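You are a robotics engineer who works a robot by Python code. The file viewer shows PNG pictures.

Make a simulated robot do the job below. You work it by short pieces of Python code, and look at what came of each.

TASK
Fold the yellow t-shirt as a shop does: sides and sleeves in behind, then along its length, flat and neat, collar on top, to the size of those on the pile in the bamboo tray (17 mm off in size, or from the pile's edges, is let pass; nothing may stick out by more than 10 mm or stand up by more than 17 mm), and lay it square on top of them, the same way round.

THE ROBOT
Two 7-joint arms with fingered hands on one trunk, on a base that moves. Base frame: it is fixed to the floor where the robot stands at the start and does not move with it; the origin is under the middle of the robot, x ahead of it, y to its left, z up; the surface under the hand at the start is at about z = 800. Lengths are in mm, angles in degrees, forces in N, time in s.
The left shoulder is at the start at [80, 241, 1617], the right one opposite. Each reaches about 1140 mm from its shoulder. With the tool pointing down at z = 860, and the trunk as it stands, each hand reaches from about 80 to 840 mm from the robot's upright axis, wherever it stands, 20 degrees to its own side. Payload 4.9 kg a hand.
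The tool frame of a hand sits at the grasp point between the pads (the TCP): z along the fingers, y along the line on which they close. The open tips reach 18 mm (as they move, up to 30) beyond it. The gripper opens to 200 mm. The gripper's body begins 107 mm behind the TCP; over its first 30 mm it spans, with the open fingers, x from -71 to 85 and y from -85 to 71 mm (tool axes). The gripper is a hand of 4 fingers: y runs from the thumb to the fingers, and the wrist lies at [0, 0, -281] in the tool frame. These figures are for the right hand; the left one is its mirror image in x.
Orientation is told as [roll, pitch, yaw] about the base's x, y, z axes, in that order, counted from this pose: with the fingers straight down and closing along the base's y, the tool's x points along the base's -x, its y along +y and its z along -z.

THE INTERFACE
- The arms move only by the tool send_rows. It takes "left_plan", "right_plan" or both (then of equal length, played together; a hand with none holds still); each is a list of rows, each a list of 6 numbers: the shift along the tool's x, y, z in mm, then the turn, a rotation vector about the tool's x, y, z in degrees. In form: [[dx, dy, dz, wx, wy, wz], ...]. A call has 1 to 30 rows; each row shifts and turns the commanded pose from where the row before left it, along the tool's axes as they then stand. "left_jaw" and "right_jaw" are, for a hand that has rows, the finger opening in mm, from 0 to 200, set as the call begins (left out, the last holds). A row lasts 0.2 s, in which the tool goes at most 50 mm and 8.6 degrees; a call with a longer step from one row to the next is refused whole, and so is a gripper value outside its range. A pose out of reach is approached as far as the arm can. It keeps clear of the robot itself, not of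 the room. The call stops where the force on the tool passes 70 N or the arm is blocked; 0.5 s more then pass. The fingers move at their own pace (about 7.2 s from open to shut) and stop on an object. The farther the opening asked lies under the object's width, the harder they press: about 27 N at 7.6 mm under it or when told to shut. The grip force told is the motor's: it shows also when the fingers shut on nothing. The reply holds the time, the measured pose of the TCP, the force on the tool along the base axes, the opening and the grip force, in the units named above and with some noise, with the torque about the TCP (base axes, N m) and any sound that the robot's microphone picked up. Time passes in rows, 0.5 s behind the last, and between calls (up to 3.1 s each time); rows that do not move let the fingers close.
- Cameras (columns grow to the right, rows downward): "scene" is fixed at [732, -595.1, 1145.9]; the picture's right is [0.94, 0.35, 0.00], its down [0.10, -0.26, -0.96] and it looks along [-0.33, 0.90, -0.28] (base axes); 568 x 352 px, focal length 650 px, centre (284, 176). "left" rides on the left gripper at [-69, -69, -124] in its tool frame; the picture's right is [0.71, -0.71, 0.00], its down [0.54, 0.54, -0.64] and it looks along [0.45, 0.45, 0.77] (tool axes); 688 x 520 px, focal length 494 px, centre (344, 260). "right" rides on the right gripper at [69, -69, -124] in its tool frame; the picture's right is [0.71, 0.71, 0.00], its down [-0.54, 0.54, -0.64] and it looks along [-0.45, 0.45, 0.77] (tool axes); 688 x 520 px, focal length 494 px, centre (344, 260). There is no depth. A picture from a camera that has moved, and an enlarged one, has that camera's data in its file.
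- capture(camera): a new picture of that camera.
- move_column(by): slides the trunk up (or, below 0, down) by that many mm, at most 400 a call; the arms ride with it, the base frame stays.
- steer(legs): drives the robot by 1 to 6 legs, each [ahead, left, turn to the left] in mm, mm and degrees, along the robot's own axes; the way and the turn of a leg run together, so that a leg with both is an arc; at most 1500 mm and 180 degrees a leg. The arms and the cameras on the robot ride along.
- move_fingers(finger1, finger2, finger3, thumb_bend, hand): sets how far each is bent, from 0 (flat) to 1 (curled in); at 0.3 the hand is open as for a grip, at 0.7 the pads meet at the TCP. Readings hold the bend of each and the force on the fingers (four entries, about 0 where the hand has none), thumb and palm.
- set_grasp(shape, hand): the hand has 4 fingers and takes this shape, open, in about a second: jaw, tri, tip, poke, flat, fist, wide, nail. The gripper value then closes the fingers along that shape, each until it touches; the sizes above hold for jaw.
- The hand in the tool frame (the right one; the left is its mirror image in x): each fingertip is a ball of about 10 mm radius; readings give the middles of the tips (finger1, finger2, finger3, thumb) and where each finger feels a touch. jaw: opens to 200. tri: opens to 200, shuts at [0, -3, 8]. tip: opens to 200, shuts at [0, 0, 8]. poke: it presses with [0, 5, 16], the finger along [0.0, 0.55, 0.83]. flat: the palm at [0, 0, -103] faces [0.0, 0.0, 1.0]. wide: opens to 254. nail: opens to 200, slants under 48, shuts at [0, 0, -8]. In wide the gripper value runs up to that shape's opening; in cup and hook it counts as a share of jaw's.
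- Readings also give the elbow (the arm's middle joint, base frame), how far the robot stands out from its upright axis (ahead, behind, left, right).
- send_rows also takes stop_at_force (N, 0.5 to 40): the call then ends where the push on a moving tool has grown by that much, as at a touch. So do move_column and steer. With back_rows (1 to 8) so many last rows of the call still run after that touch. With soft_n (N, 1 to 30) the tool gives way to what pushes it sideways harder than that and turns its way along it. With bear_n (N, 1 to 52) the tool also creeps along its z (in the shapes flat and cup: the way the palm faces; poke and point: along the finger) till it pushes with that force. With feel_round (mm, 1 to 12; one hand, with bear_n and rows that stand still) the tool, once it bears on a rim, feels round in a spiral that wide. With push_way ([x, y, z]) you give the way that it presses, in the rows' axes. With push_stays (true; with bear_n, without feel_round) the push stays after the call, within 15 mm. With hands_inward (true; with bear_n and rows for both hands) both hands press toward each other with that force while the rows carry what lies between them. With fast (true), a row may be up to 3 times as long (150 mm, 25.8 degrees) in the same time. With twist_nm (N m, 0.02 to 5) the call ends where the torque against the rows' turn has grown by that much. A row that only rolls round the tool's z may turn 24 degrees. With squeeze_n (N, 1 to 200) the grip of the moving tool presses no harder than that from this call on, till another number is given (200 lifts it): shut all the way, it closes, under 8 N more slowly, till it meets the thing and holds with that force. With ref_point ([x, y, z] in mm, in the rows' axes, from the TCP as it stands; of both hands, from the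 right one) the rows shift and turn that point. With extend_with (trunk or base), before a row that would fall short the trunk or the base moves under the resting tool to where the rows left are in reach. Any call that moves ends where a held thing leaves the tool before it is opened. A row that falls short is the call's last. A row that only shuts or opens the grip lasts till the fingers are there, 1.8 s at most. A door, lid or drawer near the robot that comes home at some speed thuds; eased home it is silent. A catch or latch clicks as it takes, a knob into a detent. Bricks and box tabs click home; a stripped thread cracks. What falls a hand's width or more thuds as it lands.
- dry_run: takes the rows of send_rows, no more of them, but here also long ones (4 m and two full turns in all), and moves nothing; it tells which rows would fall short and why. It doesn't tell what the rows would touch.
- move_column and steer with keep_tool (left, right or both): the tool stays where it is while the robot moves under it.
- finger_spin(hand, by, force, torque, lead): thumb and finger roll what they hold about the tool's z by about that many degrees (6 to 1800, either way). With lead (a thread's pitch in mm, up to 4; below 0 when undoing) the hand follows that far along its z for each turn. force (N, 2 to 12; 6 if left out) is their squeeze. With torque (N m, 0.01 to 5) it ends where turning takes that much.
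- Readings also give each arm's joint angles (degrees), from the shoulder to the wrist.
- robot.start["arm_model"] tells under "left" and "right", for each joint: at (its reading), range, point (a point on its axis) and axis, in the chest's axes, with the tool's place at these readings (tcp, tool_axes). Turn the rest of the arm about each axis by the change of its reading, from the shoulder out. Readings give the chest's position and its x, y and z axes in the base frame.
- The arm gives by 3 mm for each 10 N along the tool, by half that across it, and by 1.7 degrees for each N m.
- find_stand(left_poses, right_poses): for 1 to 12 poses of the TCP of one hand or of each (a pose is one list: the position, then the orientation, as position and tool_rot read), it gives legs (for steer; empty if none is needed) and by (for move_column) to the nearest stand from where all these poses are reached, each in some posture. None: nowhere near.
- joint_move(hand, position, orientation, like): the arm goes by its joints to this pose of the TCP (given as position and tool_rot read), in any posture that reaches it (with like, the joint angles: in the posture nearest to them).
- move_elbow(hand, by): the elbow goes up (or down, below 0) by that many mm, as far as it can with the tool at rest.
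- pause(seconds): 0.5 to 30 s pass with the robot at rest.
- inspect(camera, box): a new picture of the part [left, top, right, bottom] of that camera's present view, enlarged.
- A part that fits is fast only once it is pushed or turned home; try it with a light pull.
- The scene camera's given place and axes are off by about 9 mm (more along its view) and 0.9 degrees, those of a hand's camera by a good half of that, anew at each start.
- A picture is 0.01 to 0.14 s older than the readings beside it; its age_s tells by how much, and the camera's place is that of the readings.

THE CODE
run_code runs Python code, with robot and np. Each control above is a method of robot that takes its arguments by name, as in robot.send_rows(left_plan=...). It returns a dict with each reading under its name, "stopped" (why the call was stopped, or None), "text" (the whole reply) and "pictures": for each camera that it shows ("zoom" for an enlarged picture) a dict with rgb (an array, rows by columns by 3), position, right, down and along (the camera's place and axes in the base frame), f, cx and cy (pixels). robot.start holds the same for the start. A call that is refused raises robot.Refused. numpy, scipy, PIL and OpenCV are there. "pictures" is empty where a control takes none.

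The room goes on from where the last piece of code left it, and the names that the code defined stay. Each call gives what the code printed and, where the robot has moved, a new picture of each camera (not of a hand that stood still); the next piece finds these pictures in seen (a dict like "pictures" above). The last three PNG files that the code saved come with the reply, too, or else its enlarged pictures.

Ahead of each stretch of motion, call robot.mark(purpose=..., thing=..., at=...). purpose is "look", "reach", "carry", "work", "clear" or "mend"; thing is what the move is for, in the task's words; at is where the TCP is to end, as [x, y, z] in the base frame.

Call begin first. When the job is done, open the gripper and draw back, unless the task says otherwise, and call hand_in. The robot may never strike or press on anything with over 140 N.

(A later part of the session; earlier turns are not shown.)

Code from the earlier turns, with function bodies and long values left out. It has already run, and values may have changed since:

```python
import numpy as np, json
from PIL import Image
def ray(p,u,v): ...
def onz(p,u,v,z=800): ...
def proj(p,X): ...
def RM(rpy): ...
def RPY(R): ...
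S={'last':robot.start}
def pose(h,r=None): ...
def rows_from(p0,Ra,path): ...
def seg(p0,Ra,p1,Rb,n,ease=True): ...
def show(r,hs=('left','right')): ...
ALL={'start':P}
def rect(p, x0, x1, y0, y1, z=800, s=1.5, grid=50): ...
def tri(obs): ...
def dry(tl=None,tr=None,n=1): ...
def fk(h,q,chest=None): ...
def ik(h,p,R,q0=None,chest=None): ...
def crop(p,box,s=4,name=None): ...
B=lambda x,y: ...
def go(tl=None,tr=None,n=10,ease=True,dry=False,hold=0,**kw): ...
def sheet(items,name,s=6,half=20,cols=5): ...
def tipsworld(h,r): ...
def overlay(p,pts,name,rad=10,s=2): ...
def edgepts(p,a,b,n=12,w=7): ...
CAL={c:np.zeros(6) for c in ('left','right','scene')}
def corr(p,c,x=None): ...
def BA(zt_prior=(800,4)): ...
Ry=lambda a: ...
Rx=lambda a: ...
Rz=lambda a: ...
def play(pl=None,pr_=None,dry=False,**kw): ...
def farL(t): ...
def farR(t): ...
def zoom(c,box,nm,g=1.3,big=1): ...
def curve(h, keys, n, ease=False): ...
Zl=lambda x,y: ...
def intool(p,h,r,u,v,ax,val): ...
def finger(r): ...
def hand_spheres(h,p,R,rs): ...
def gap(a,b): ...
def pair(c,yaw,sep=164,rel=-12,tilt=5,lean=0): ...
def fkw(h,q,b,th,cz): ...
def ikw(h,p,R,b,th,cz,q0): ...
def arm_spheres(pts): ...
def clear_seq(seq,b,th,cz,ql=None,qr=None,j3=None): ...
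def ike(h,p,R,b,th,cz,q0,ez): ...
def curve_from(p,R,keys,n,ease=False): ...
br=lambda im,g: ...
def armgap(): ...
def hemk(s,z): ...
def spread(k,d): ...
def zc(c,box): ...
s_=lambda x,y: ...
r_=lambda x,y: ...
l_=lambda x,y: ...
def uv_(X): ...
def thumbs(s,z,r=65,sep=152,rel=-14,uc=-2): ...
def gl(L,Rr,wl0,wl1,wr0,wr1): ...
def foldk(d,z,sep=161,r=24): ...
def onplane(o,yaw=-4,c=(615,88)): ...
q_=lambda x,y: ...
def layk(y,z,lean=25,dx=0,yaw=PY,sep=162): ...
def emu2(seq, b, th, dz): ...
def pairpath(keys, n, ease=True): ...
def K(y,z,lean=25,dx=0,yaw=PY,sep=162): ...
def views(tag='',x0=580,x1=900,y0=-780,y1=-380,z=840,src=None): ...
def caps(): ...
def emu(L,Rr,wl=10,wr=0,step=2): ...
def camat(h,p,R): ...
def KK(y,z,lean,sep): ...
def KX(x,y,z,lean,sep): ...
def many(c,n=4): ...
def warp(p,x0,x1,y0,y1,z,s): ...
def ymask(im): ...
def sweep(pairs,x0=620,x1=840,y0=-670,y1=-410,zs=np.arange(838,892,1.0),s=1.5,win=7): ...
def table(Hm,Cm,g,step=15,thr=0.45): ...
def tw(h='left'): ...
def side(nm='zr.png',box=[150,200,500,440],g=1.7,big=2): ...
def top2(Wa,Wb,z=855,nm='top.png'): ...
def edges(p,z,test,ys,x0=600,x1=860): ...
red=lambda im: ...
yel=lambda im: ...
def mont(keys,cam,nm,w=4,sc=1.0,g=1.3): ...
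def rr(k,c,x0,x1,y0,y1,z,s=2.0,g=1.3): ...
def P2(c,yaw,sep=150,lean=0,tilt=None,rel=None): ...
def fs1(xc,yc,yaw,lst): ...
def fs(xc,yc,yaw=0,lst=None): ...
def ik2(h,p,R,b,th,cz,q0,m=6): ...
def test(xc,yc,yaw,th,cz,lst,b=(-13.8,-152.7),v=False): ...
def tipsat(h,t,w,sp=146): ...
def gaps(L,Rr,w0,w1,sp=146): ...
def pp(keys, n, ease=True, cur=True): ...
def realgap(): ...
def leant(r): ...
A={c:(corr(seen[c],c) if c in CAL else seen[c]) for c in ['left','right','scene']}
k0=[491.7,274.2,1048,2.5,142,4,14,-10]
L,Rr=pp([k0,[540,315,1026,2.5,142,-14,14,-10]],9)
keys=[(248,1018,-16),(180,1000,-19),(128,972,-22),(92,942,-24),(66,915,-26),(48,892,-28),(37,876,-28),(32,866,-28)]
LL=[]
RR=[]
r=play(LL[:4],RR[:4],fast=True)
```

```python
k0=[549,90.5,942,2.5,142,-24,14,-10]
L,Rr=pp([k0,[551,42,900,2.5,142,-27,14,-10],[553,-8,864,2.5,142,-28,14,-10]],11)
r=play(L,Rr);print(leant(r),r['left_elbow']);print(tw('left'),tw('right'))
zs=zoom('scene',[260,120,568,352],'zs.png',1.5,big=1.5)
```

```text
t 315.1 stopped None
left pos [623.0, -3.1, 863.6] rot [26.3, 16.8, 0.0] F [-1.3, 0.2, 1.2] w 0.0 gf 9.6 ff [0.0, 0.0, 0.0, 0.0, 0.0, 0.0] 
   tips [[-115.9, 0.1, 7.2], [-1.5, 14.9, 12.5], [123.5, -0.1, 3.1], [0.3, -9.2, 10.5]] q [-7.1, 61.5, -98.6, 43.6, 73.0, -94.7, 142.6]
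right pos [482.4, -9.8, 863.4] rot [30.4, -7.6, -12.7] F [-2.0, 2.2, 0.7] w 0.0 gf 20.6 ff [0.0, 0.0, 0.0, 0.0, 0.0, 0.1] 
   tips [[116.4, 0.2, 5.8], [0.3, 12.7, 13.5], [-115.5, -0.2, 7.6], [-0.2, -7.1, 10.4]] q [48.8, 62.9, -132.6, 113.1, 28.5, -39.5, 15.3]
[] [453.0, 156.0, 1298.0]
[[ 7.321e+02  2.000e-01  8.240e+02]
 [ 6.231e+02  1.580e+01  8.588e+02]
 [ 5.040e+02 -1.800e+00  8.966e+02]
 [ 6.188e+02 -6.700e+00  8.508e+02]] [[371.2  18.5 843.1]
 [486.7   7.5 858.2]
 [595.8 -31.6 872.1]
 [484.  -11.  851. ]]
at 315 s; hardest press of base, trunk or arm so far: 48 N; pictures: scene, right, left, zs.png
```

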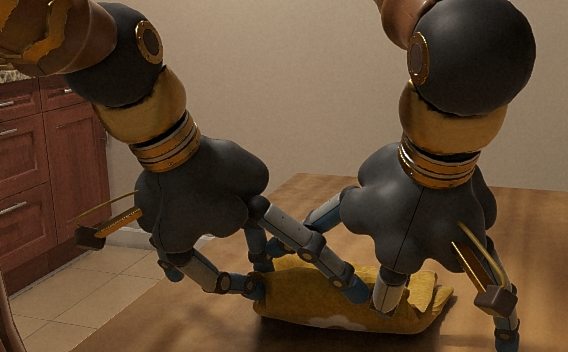

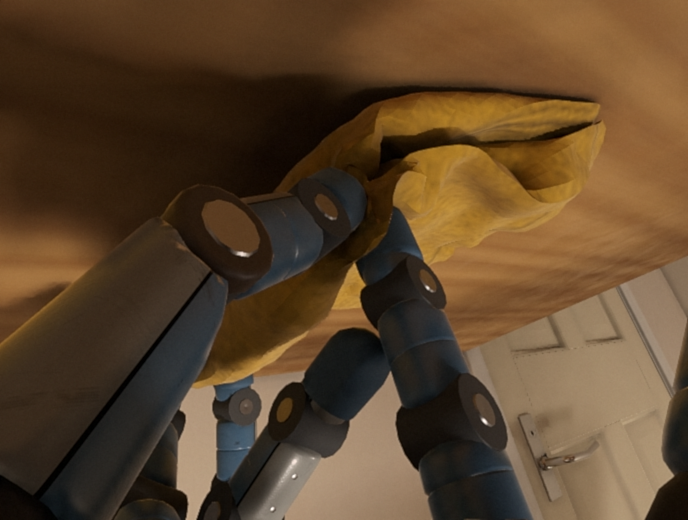

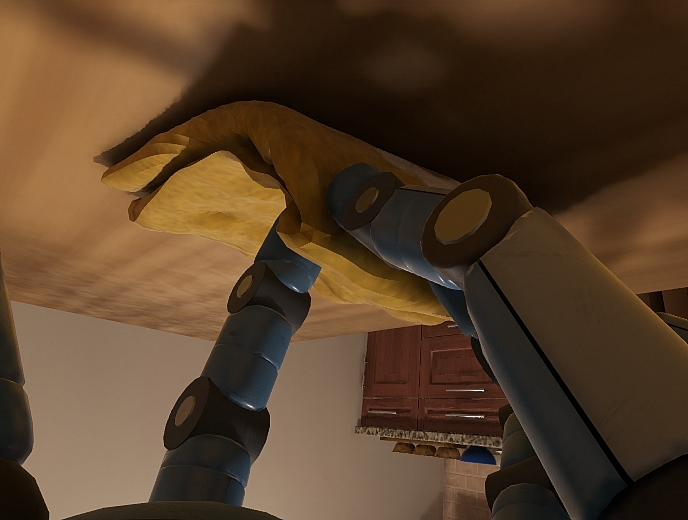

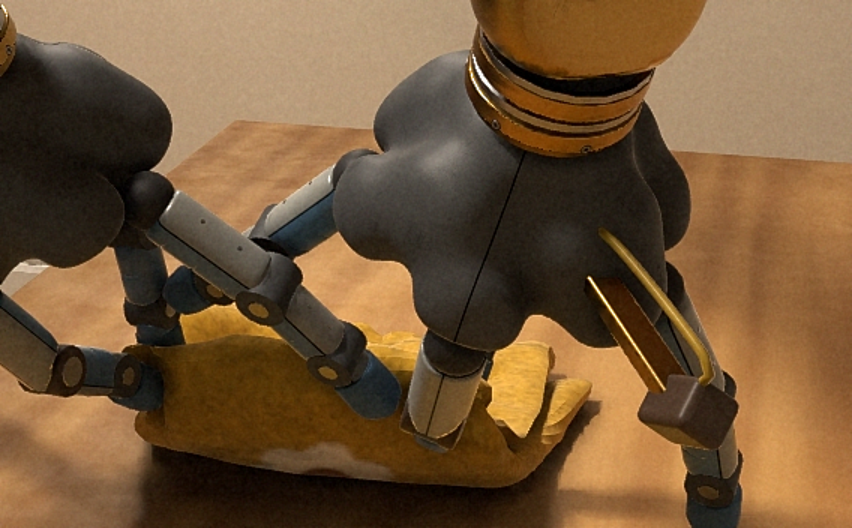

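```python
robot.mark(purpose='clear',thing='folded yellow t-shirt',at=[553,-45,900])
L,Rr=pp([S['k'],[553,-11,864,2.5,143,-28,14,-10],[553,-22,865,2.5,147,-28,14,-10]],8,ease=False)
r=play(L,Rr,left_jaw=44,right_jaw=44)
L,Rr=pp([S['k'],[553,-48,885,2.5,156,-25,12,-10],[553,-10,950,2.5,170,-12,9,-10],[553,95,985,2.5,185,0,6.5,-10]],19)
gaps(L,Rr,(44,44),(44,44))
robot.mark(purpose='mend',thing='yellow t-shirt\'s hem: open the packet to reach its side flap',at=[553,150,830])
r=play(L,Rr);print(leant(r),r['left_elbow'])
V0=caps();A=views('',x0=400,x1=710,y0=-80,y1=270,z=820,src=V0)
zs=zoom('scene',[260,190,520,352],'zs.png',1.4,big=1.5)
```

```text
t 317.3 stopped None
left pos [626.4, -19.6, 865.3] rot [26.7, 17.1, 0.0] F [-1.1, -0.5, 1.7] w 44.1 gf 0.1 ff [0.0, 0.1, 0.0, 0.0, 0.0, 0.0] 
   tips [[-146.2, 0.1, -14.1], [-0.3, 32.0, 8.1], [143.5, -0.2, -10.2], [-0.2, -32.1, 7.8]] q [-11.4, 61.6, -97.1, 37.6, 73.6, -94.7, 140.3]
right pos [479.8, -25.4, 865.4] rot [30.5, -7.5, -13.2] F [-1.0, 1.6, 1.9] w 46.2 gf 0.1 ff [0.0, 0.1, 0.0, 0.0, 0.0, 0.1] 
   tips [[145.6, 0.1, -12.0], [0.3, 32.0, 8.3], [-144.4, -0.2, -11.1], [0.1, -31.9, 8.5]] q [50.8, 63.7, -133.6, 114.1, 28.2, -38.8, 15.1]
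gap [8, 8, 8, 7, 7, 7, 7, 7, 7, 6, 6, 6, 6, 6, 6, 6, 6, 7, 7]
maxx 802 low [822, 831]
t 322.3 stopped None
left pos [646.3, 100.2, 984.6] rot [-1.2, 6.5, -7.7] F [-0.4, 0.0, 1.2] w 44.1 gf 0.0 ff [0.1, 0.1, 0.0, 0.1, 0.1, 0.0] 
   tips [[-146.2, 0.1, -14.1], [-0.3, 32.0, 8.1], [143.5, -0.2, -10.2], [-0.2, -32.1, 7.8]] q [33.1, 66.3, -97.3, 90.0, 71.7, -86.4, 141.4]
right pos [461.1, 92.2, 984.9] rot [1.0, -6.4, -7.6] F [-2.4, 2.1, 1.9] w 46.2 gf 0.0 ff [0.0, 0.0, 0.0, 0.0, 0.0, 0.0] 
   tips [[145.6, 0.1, -12.0], [0.3, 32.0, 8.3], [-144.4, -0.2, -11.1], [0.1, -31.9, 8.5]] q [13.2, 75.9, -114.0, 113.4, 60.0, -76.5, 26.0]
[] [433.0, 433.0, 1332.0]
at 322 s; hardest press of base, trunk or arm so far: 48 N; pictures: scene, right, left, top.png, zs.png
```

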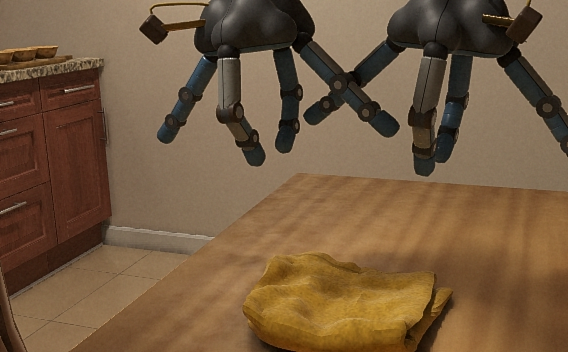

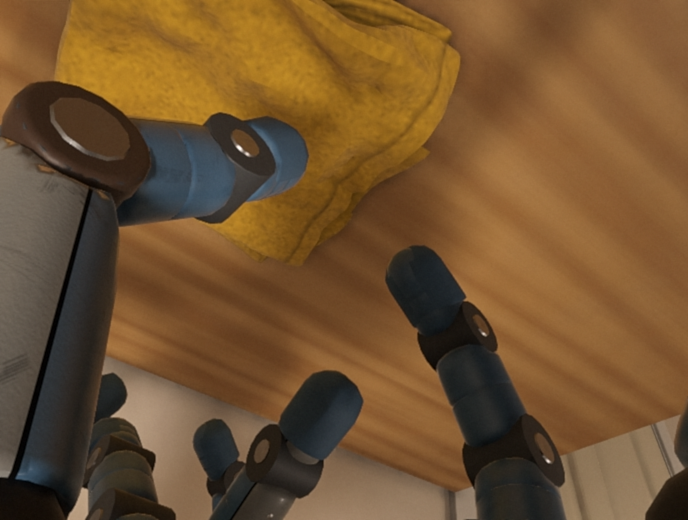

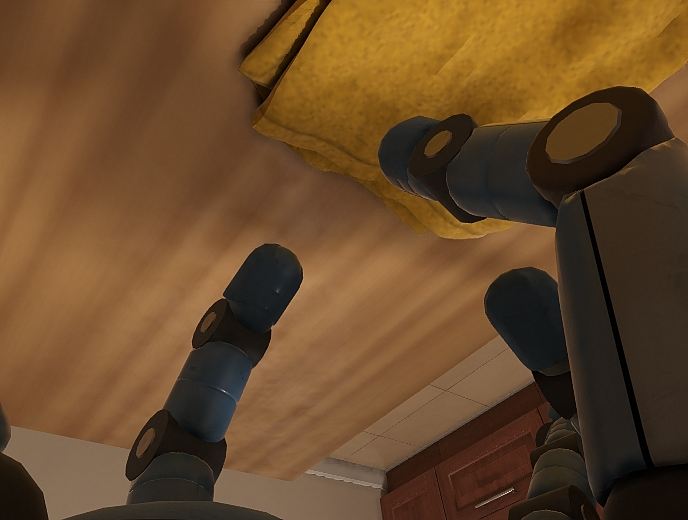

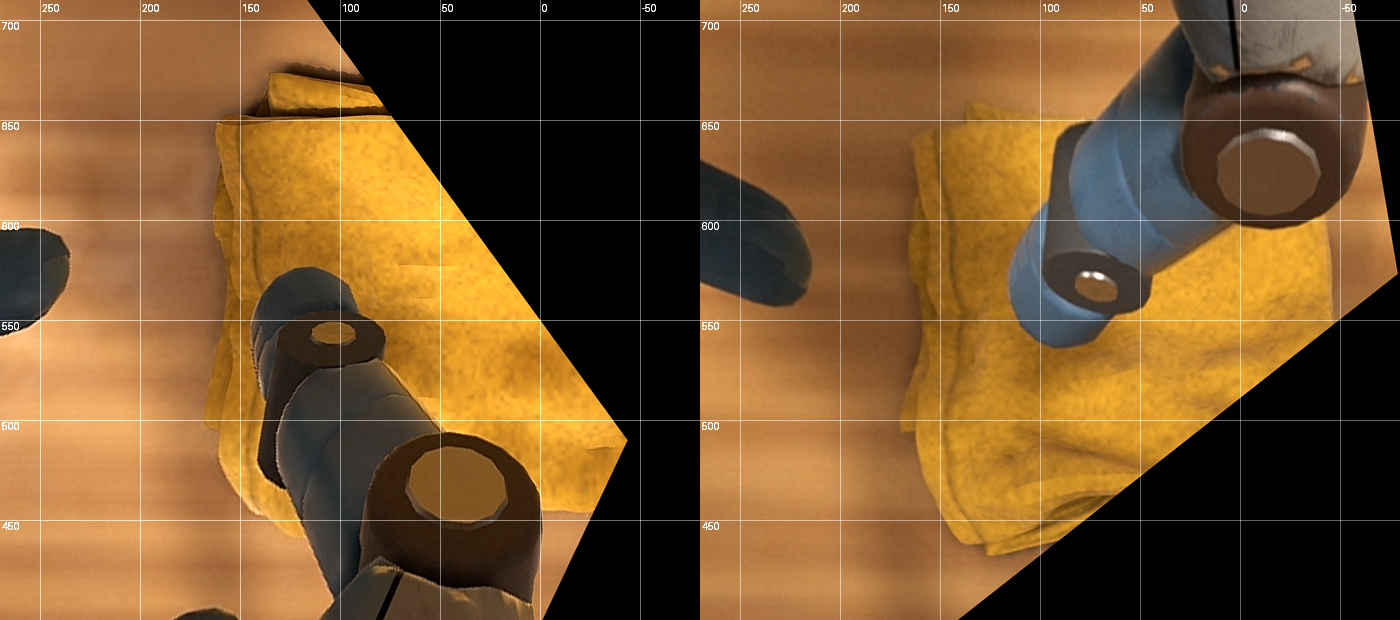

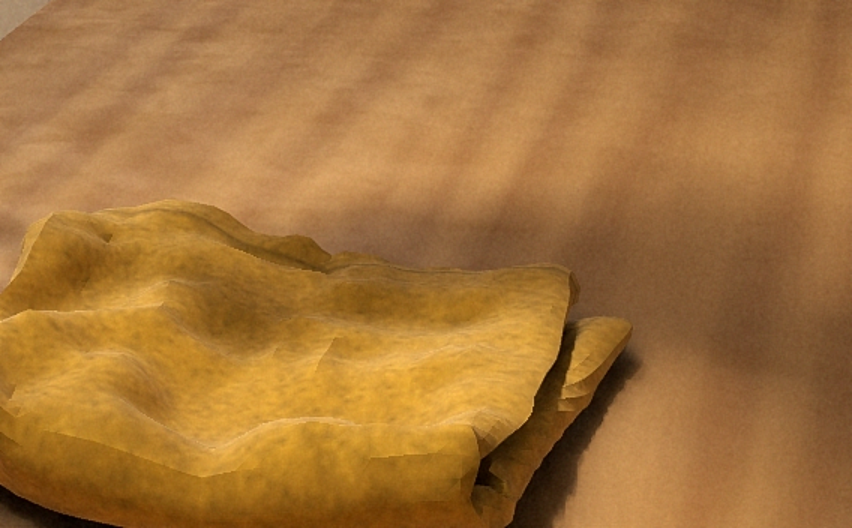

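```python
A={c:corr(seen[c],c) for c in ['left','right','scene']};ALL['fd']=dict(seen)
print('far corner',tri([(A['left'],253,126),(A['right'],301,264),(A['scene'],433,272)]))
print('far shoulder',tri([(A['left'],240,70),(A['scene'],452,290)]))
Ml=many('left');Mr=many('right')
Hm,Cm,g=sweep([(Ml,Mr)],x0=425,x1=675,y0=-60,y1=185,zs=np.arange(800,860,1.0),win=6);table(Hm,Cm,g,thr=0.35)
zr=zoom('right',[280,0,490,200],'zr.png',1.5,big=1.3)
zl=zoom('left',[220,0,460,250],'zl.png',1.5,big=1.3)
zs=zoom('scene',[230,235,370,335],'zs.png',1.5,big=1.3)
```

```text
far corner (array([645.4, 165.4, 814.7]), [2.8, 2.0, 2.7])
far shoulder (array([671.1, 138.8, 809.3]), [0.2, 0.2])
      170  155  140  125  110   95   80   65   50   35   20    5  -10  -25  -40  -55
 665    .    .  807  804  807    .    .    .    .    .    .    .    .    .    .    .
 650    .    .  800  821  822    .    .    .    .    .    .    .    .    .    .    .
 635    .  811  821  821  821  822    .    .    .    .    .    .    .    .    .    .
 620    .  814  812  821  816  828    .    .    .    .    .    .    .    .    .    .
 605    .  809  813  819  815  838    .    .    .    .    .    .    .    .    .    .
 590    .  800  817  819    .    .    .    .    .    .    .    .    .    .    .    .
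 575    .  814  812  801    .    .    .    .    .  815  824    .    .    .    .    .
 560    .  814  846    .    .    .    .  803    .  816  814    .    .    .    .    .
 545    .  819  837    .    .    .    .  816  802  815  815  816  859    .    .    .
 530    .    .  842    .  802    .    .    .  825  824  826  822    .  856    .    .
 515    .  829  829    .    .    .    .  800  831  828  829  834  834    .    .    .
 500    .    .  842  856    .    .    .    .    .  802  831    .    .    .    .    .
 485    .  800    .    .    .    .    .    .  824    .    .    .    .    .    .    .
 470    .  816  821    .    .    .    .    .  851    .    .    .    .    .    .    .
 455    .    .    .  820    .    .    .    .    .    .    .    .    .    .    .    .
 440    .    .    .    .    .    .    .    .    .    .    .    .    .    .    .    .
at 322 s; hardest press of base, trunk or arm so far: 48 N; pictures: zr.png, zl.png, zs.png
```

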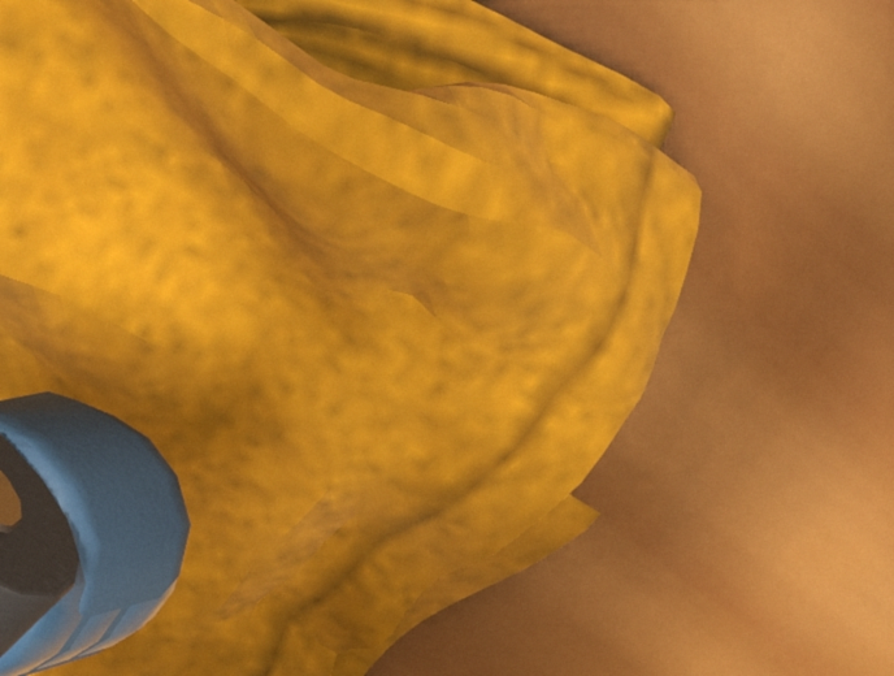

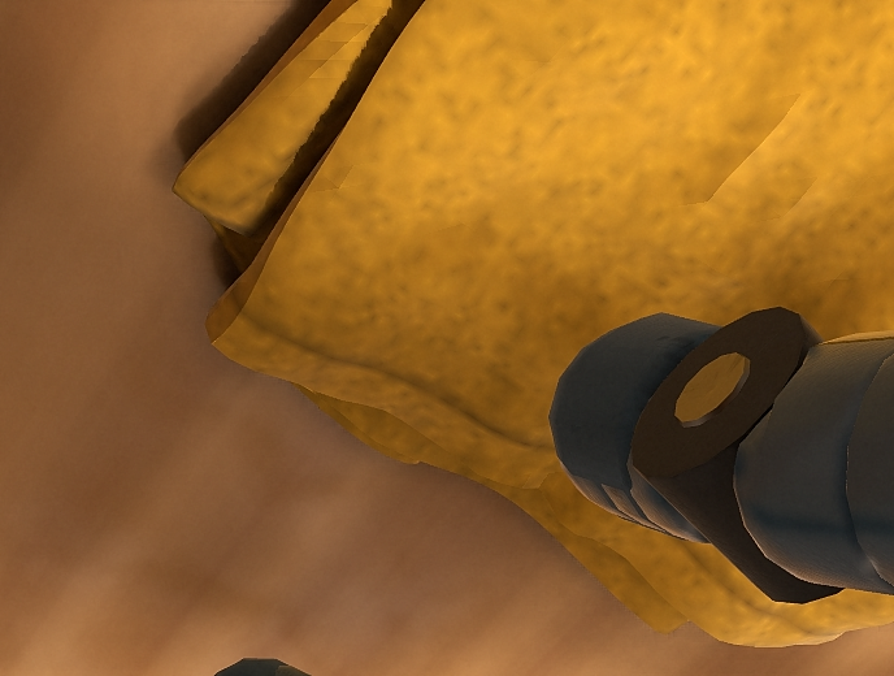

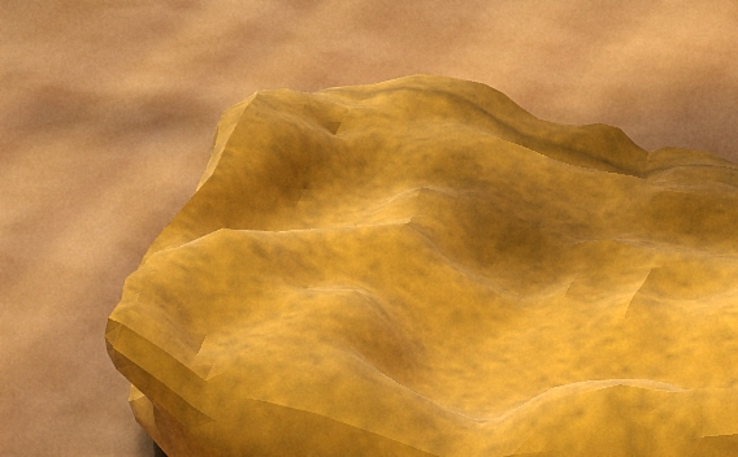

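```python
import inspect as _i
C=caps();sc=robot.capture(camera='scene')['pictures']['scene']
Image.fromarray(C['left']['rgb']).save('l.png');Image.fromarray(C['right']['rgb']).save('r.png')
A=views('',380,720,-120,240,815,src=C)
print(list(ALL.keys()))
```

```text
['start', 'look1', 'look2', 'h1', 'p1', 'f1', 'f2', 'f3', 'f4', 'f5', 'r1', 's0', 's1', 'o1', 'h2', 'n1', 'n2', 'o2', 'h3', 'l1', 'l2', 'l3', 'l4', 'o3', 'c0', 'hang', 'd1', 'va', 'vb', 'wa', 'wb', 'wa2', 'wb2', 'wa3', 'wb3', 'lift2', 'lift3', 'fd']
at 322 s; hardest press of base, trunk or arm so far: 48 N; pictures: l.png, r.png, top.png
```

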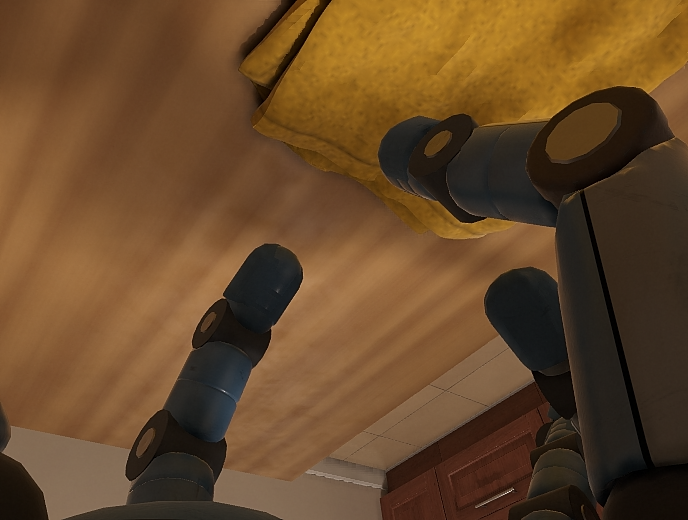

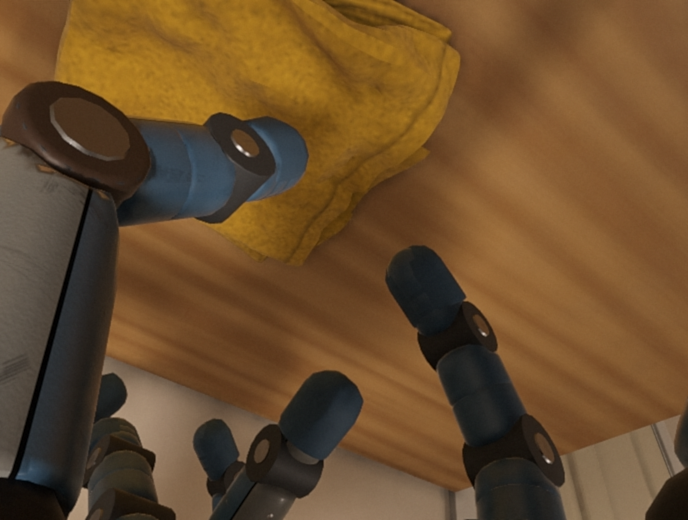

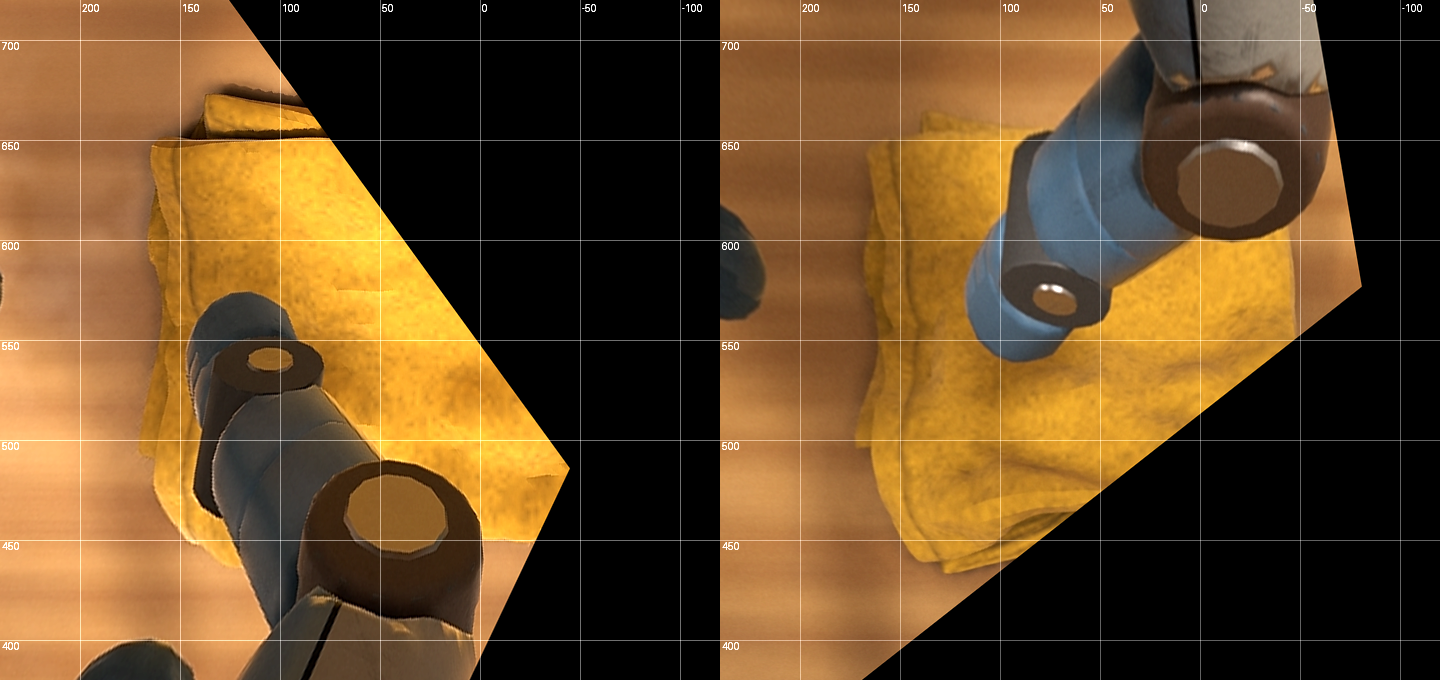

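```python
for k in ALL:
    print(k,{c:np.round(ALL[k][c]['position']).tolist() for c in ALL[k] if c!='scene'})
def sheet(keys,fn,cams=('left','right')):
    W=688*len(cams);im=Image.new('RGB',(W,520*len(keys)))
    for i,k in enumerate(keys):
        for j,c in enumerate(cams):
            if c in ALL[k]: im.paste(Image.fromarray(ALL[k][c]['rgb']),(688*j,520*i))
    im.save(fn)
sheet(['look1','look2'],'a.png');sheet(['o1','o2'],'b.png');sheet(['o3','c0'],'c.png')
```

```text
start {'right': [586.0, -243.0, 1121.0], 'left': [651.0, 295.0, 1154.0]}
look1 {'right': [602.0, -103.0, 1219.0], 'left': [652.0, 293.0, 1154.0]}
look2 {'right': [603.0, -104.0, 1073.0], 'left': [650.0, 295.0, 1004.0]}
h1 {'right': [716.0, -206.0, 984.0], 'left': [767.0, 90.0, 984.0]}
p1 {'right': [719.0, -184.0, 945.0], 'left': [745.0, 79.0, 944.0]}
f1 {'right': [636.0, -186.0, 999.0], 'left': [576.0, 74.0, 992.0]}
f2 {'right': [600.0, -197.0, 970.0], 'left': [499.0, 72.0, 916.0]}
f3 {'right': [780.0, -217.0, 990.0], 'left': [632.0, 75.0, 988.0]}
f4 {'right': [828.0, -208.0, 997.0], 'left': [681.0, 78.0, 1014.0]}
f5 {'right': [785.0, -150.0, 958.0], 'left': [513.0, 75.0, 900.0]}
r1 {'right': [736.0, -184.0, 1024.0], 'left': [462.0, 74.0, 984.0]}
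s0 {'right': [787.0, -148.0, 985.0], 'left': [607.0, 180.0, 982.0]}
s1 {'right': [699.0, -242.0, 952.0], 'left': [553.0, 171.0, 950.0]}
o1 {'right': [671.0, -286.0, 1070.0], 'left': [622.0, 106.0, 1063.0]}
h2 {'right': [413.0, -224.0, 969.0], 'left': [340.0, 76.0, 971.0]}
n1 {'right': [550.0, -52.0, 957.0], 'left': [548.0, 73.0, 963.0]}
n2 {'right': [532.0, -58.0, 989.0], 'left': [562.0, 97.0, 996.0]}
o2 {'right': [444.0, -235.0, 1144.0], 'left': [833.0, -201.0, 1146.0]}
h3 {'right': [473.0, -226.0, 959.0], 'left': [798.0, -226.0, 963.0]}
l1 {'right': [462.0, -59.0, 1062.0], 'left': [787.0, -59.0, 1064.0]}
l2 {'right': [451.0, 69.0, 970.0], 'left': [777.0, 70.0, 974.0]}
l3 {'right': [442.0, 117.0, 1002.0], 'left': [777.0, 120.0, 1005.0]}
l4 {'right': [455.0, 166.0, 948.0], 'left': [768.0, 160.0, 952.0]}
o3 {'right': [413.0, 4.0, 1036.0], 'left': [780.0, -46.0, 1043.0]}
c0 {'right': [429.0, -11.0, 935.0], 'left': [752.0, -53.0, 941.0]}
hang {'right': [437.0, 51.0, 1173.0], 'left': [762.0, 9.0, 1176.0]}
d1 {'right': [319.0, -444.0, 1173.0], 'left': [504.0, -714.0, 1177.0]}
va {'left': [785.0, -563.0, 1183.0], 'right': [382.0, -489.0, 1095.0]}
vb {'left': [740.0, -630.0, 1175.0], 'right': [358.0, -526.0, 1083.0]}
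Traceback (most recent call last):
  File "code158", line 3, in <module>
    print(k,{c:np.round(ALL[k][c]['position']).tolist() for c in ALL[k] if c!='scene'})
                        ~~~~~~~~~^^^^^^^^^^^^
IndexError: only integers, slices (`:`), ellipsis (`...`), numpy.newaxis (`None`) and integer or boolean arrays are valid indices
at 322 s; hardest press of base, trunk or arm so far: 48 N; pictures: none, as the robot has not moved
```

```python
def sheet(keys,fn,cams=('left','right')):
    W=688*len(cams);im=Image.new('RGB',(W,520*len(keys)))
    for i,k in enumerate(keys):
        for j,c in enumerate(cams):
            if c in ALL[k]: im.paste(Image.fromarray(ALL[k][c]['rgb']),(688*j,520*i))
    im.save(fn)
sheet(['look1','look2'],'a.png');sheet(['o1','o2'],'b.png');sheet(['o3','hang'],'c.png')
```

```text
at 322 s; hardest press of base, trunk or arm so far: 48 N; pictures: a.png, b.png, c.png
```

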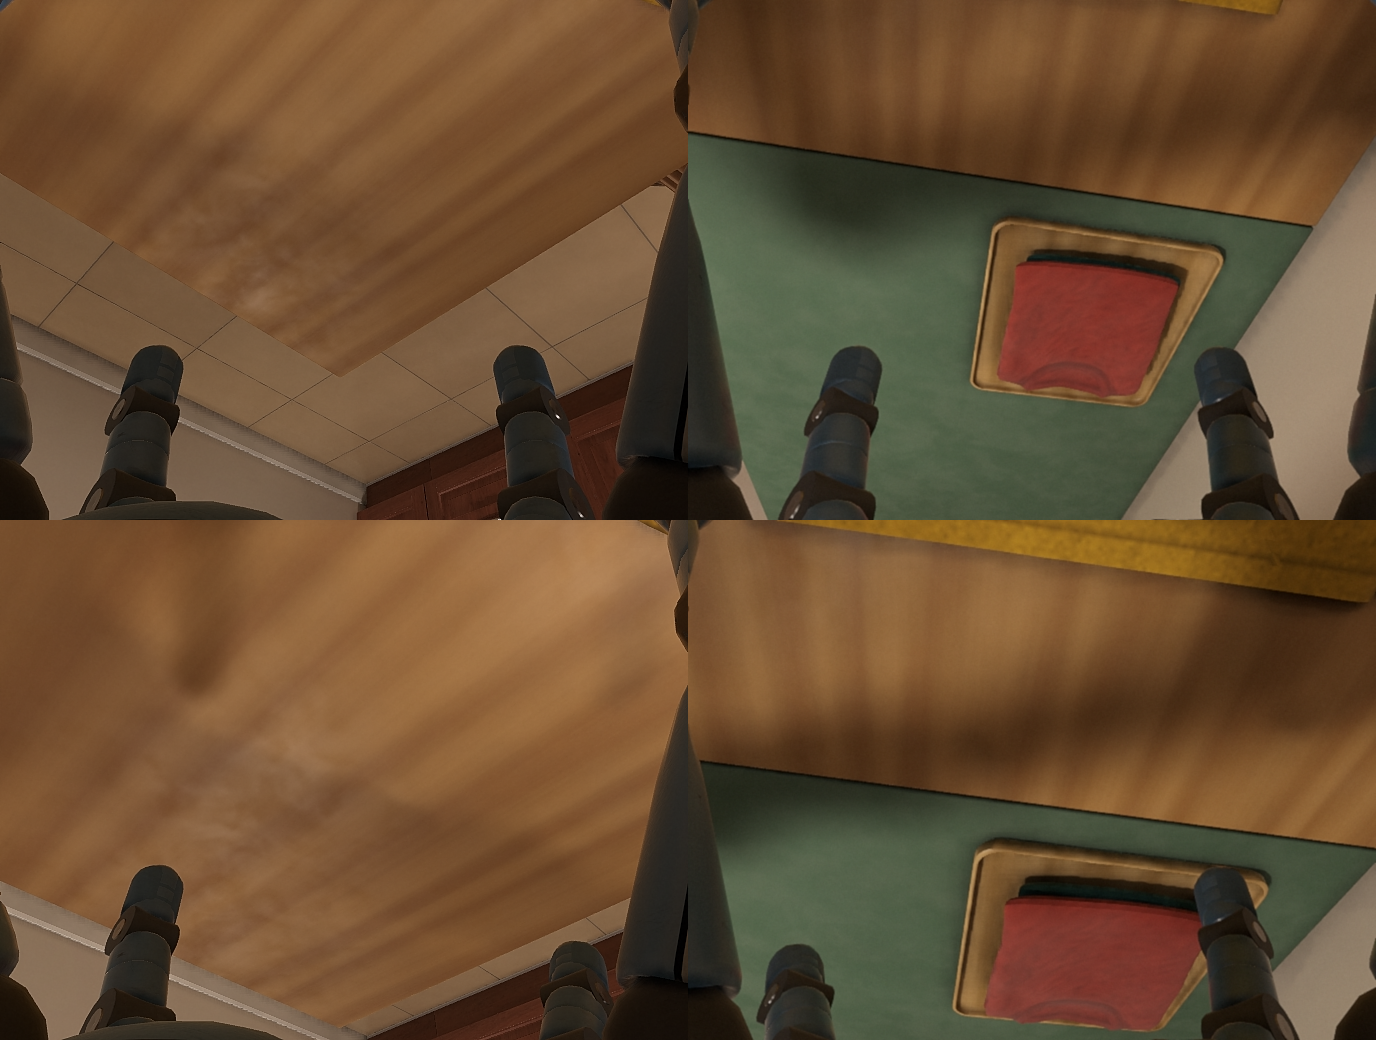

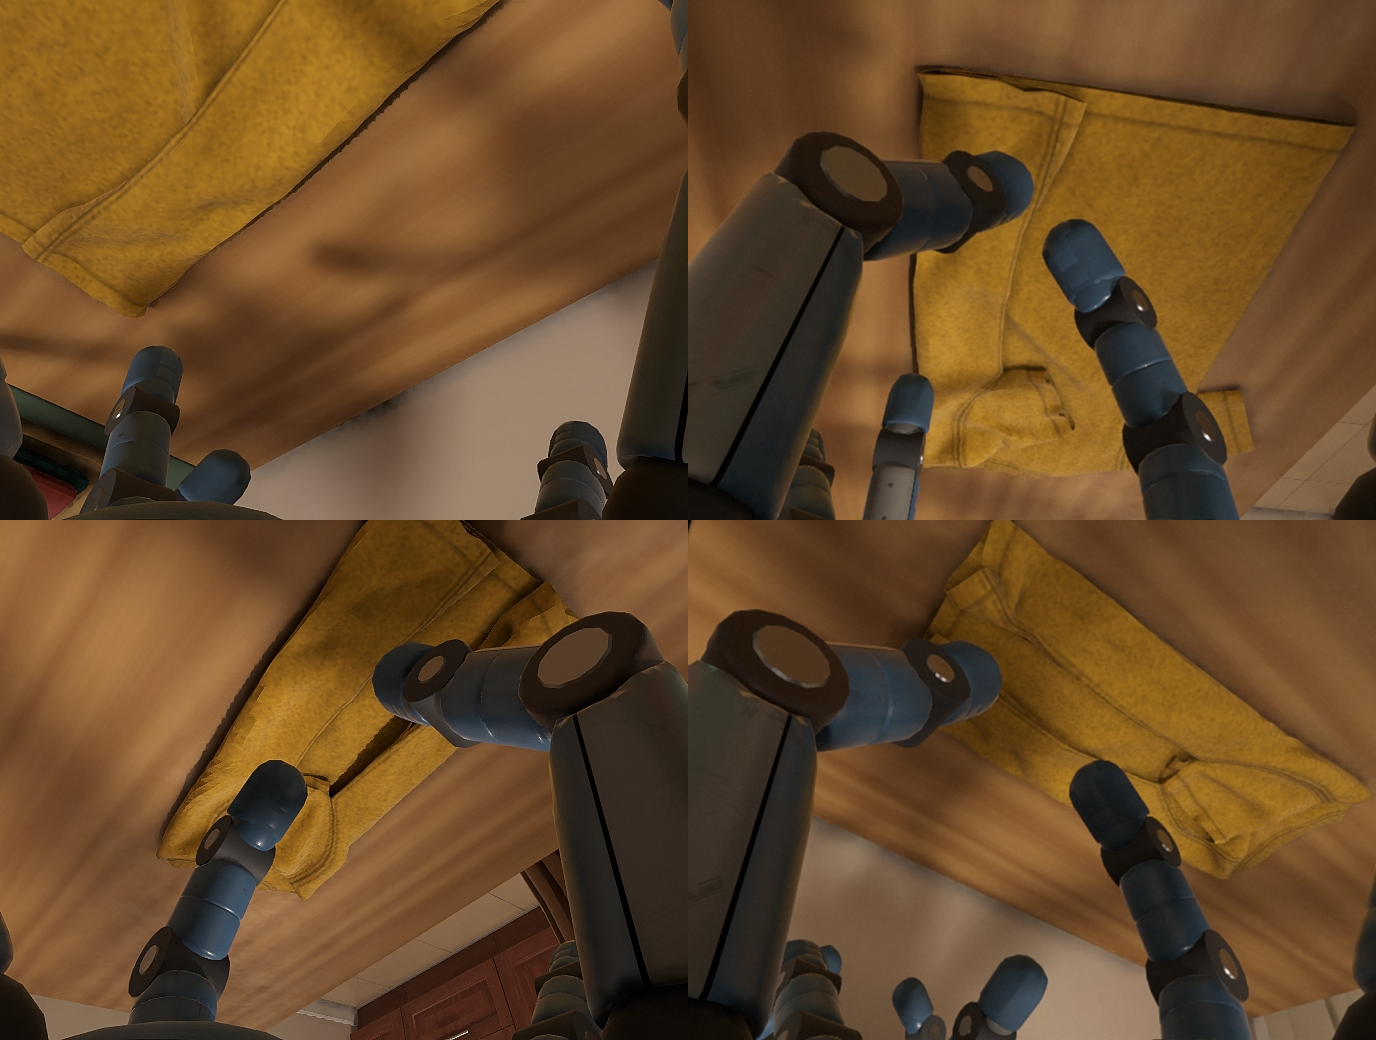

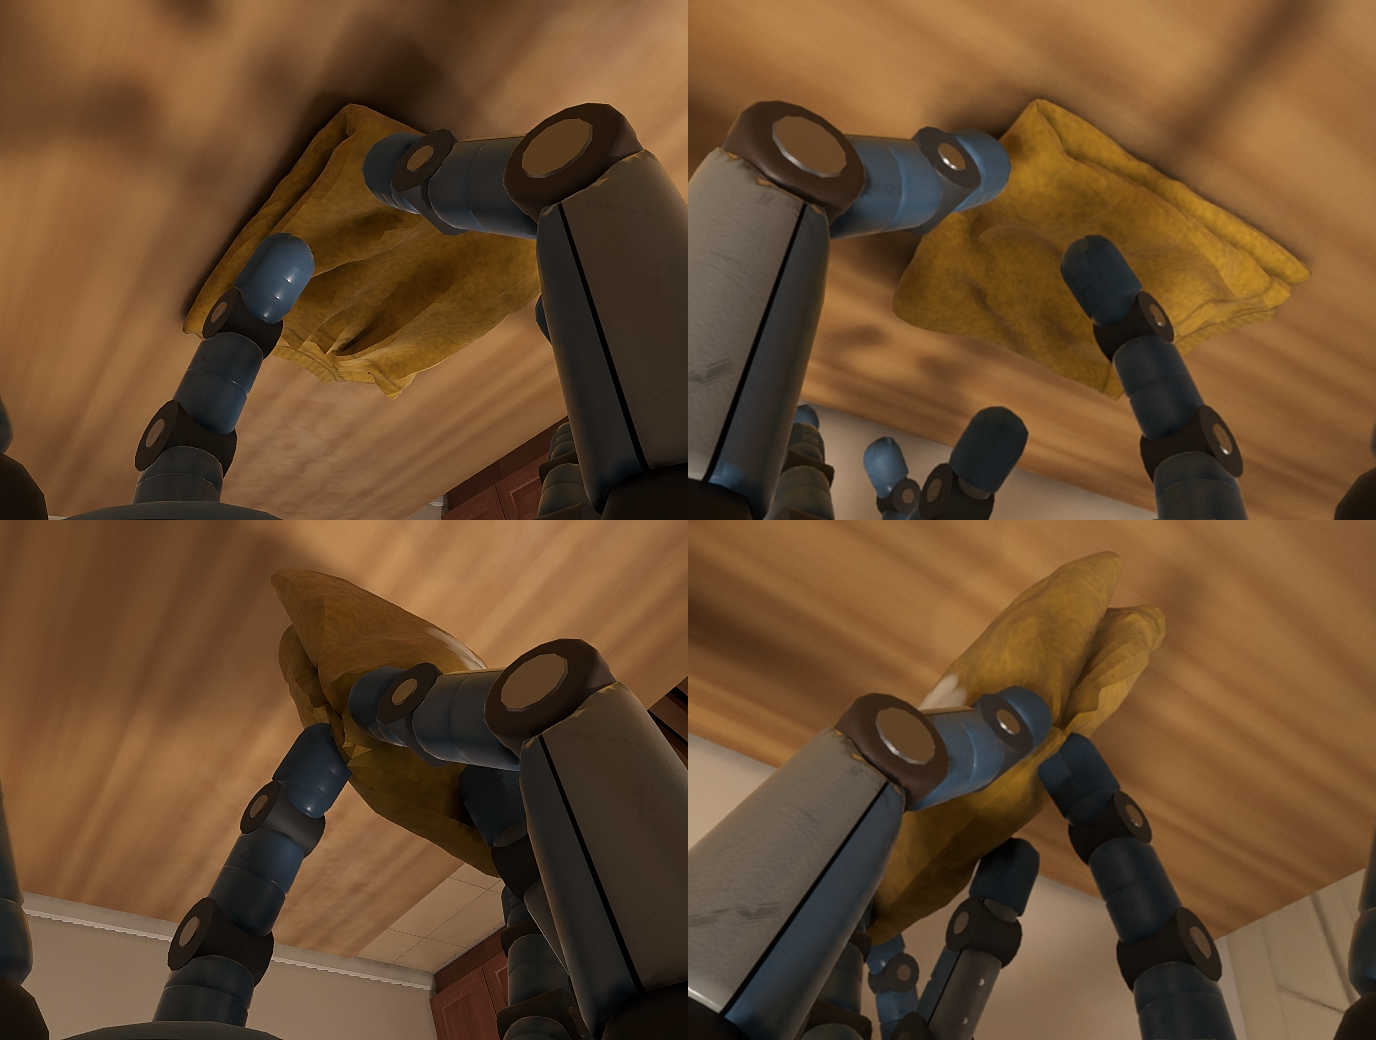

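```python
z1=robot.inspect(camera='left',box=[220,0,560,256])['pictures']['zoom']
z2=robot.inspect(camera='right',box=[200,0,500,280])['pictures']['zoom']
z3=robot.capture(camera='scene')['pictures']['scene']
br(Image.fromarray(z1['rgb']),1.5).resize((1200,int(1200*z1['rgb'].shape[0]/z1['rgb'].shape[1]))).save('z1.png')
br(Image.fromarray(z2['rgb']),1.5).resize((1100,int(1100*z2['rgb'].shape[0]/z2['rgb'].shape[1]))).save('z2.png')
Image.fromarray(z3['rgb']).resize((1136,704)).save('z3.png')
print(z1['rgb'].shape,z2['rgb'].shape)
```

```text
(520, 688, 3) (520, 688, 3)
at 322 s; hardest press of base, trunk or arm so far: 48 N; pictures: z1.png, z2.png, z3.png
```

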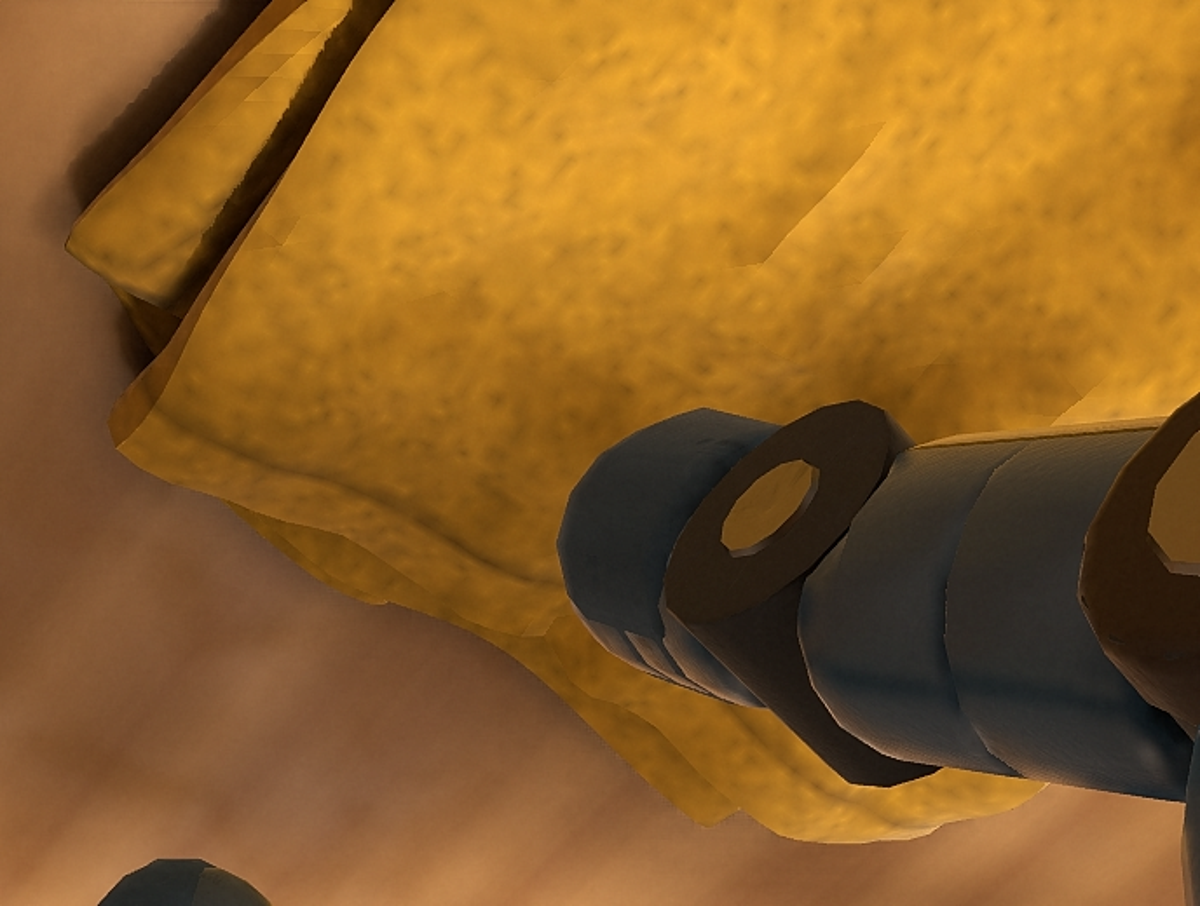

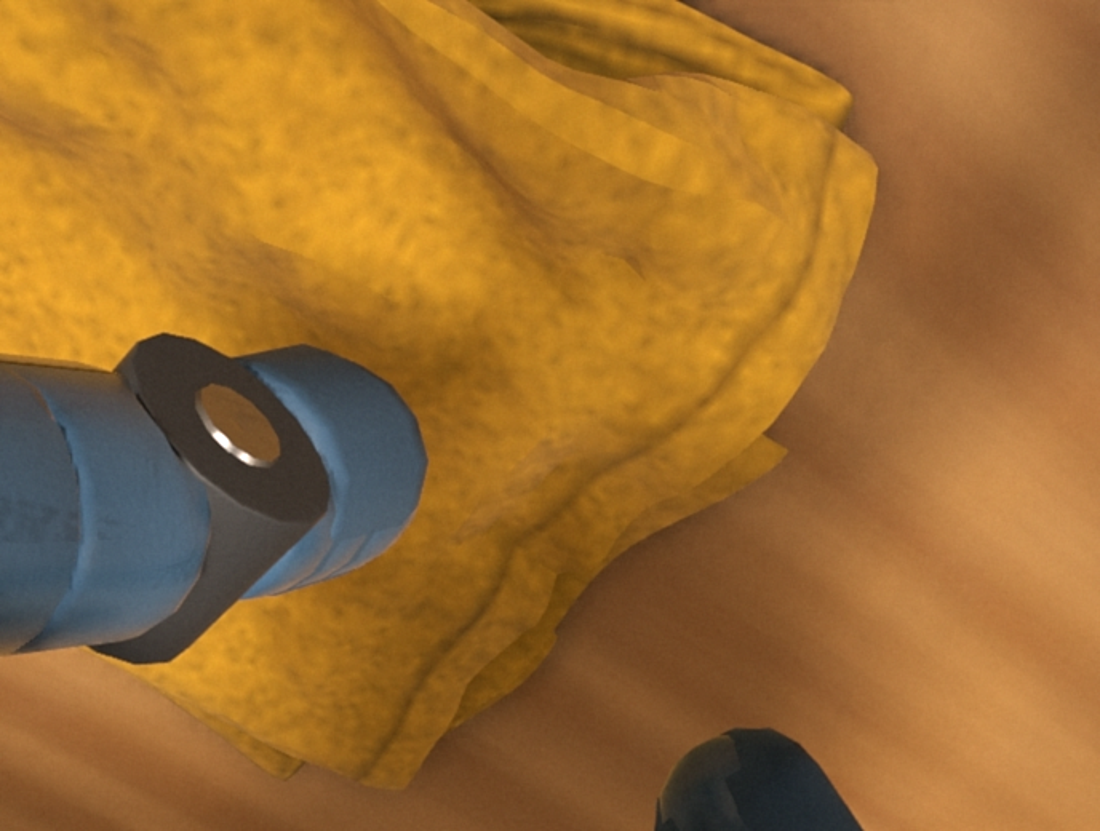

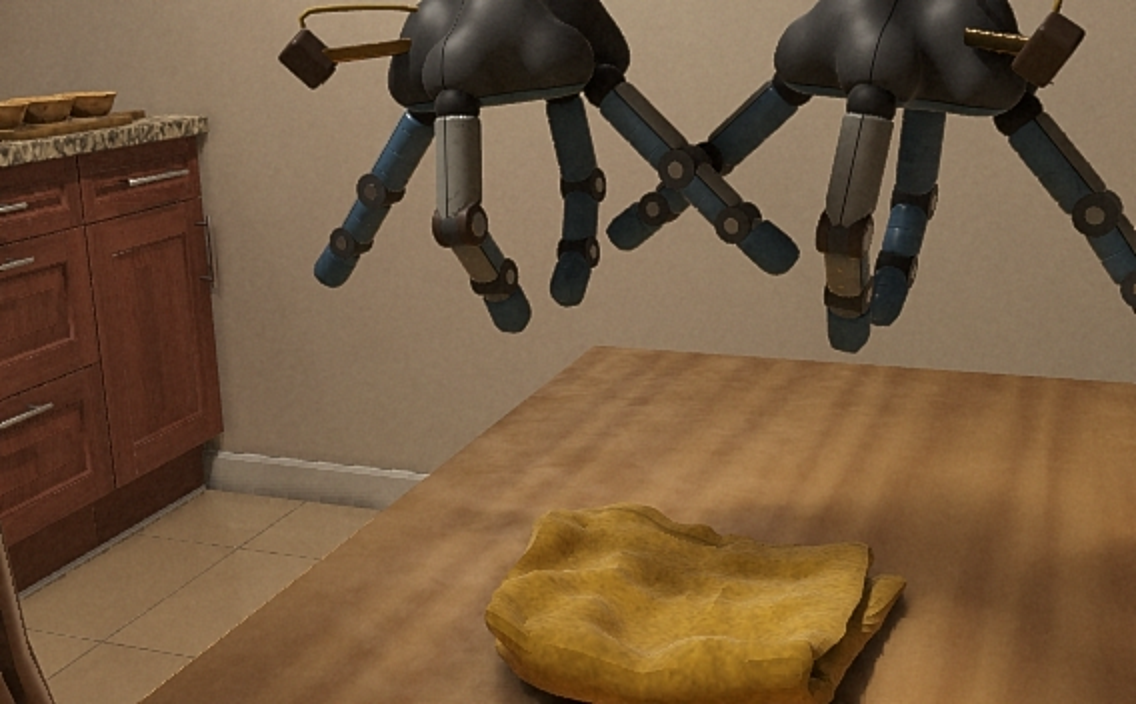

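```python
zl=corr(z1,'left');zr=corr(z2,'right');zs=corr(z3,'scene')
sl=688/1200;sr=688/1100
def T(a,b): return tri([(zl,a[0]*sl,a[1]*sl),(zr,b[0]*sr,b[1]*sr)])
print('far hem corner',T((120,448),(405,788)))
print('far shoulder',T((67,247),(287,779)))
print('far collar tip',T((383,603),(555,645)))
print('near collar tip',T((705,825),(787,453)))
for z in (815,825,835,845):
    print(z,'R',[onz(zr,u*sr,v*sr,z)[:2].round().tolist() for u,v in [(877,165),(868,240),(830,335),(765,432),(690,485),(630,525),(560,610)]])
    print(z,'L',[onz(zl,u*sl,v*sl,z)[:2].round().tolist() for u,v in [(1045,787),(930,832),(840,843),(780,833),(740,808),(640,718),(520,650)]])
```

```text
far hem corner (array([645.9, 166.2, 812.1]), [1.3, 1.3])
far shoulder (array([670.9, 141. , 806.8]), [0.8, 0.8])
far collar tip (array([582.7, 170.7, 803. ]), [1.3, 1.3])
near collar tip (array([495.6, 170. , 817.1]), [0.9, 0.9])
815 R [[440.0, 141.0], [451.0, 150.0], [470.0, 159.0], [496.0, 165.0], [517.0, 161.0], [534.0, 158.0], [565.0, 161.0]]
815 L [[437.0, 119.0], [449.0, 143.0], [464.0, 157.0], [478.0, 162.0], [491.0, 162.0], [527.0, 156.0], [559.0, 157.0]]
825 R [[437.0, 137.0], [448.0, 146.0], [467.0, 155.0], [491.0, 160.0], [512.0, 157.0], [528.0, 153.0], [558.0, 156.0]]
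825 L [[446.0, 116.0], [458.0, 139.0], [473.0, 152.0], [486.0, 157.0], [499.0, 157.0], [533.0, 151.0], [564.0, 152.0]]
835 R [[435.0, 133.0], [445.0, 142.0], [463.0, 150.0], [487.0, 155.0], [507.0, 152.0], [523.0, 149.0], [551.0, 152.0]]
835 L [[456.0, 113.0], [468.0, 135.0], [482.0, 147.0], [495.0, 153.0], [507.0, 152.0], [540.0, 147.0], [570.0, 147.0]]
845 R [[432.0, 129.0], [443.0, 138.0], [460.0, 146.0], [483.0, 151.0], [502.0, 148.0], [517.0, 145.0], [544.0, 147.0]]
845 L [[466.0, 109.0], [477.0, 130.0], [491.0, 143.0], [503.0, 148.0], [515.0, 147.0], [547.0, 142.0], [576.0, 143.0]]
at 322 s; hardest press of base, trunk or arm so far: 48 N; pictures: none, as the robot has not moved
```

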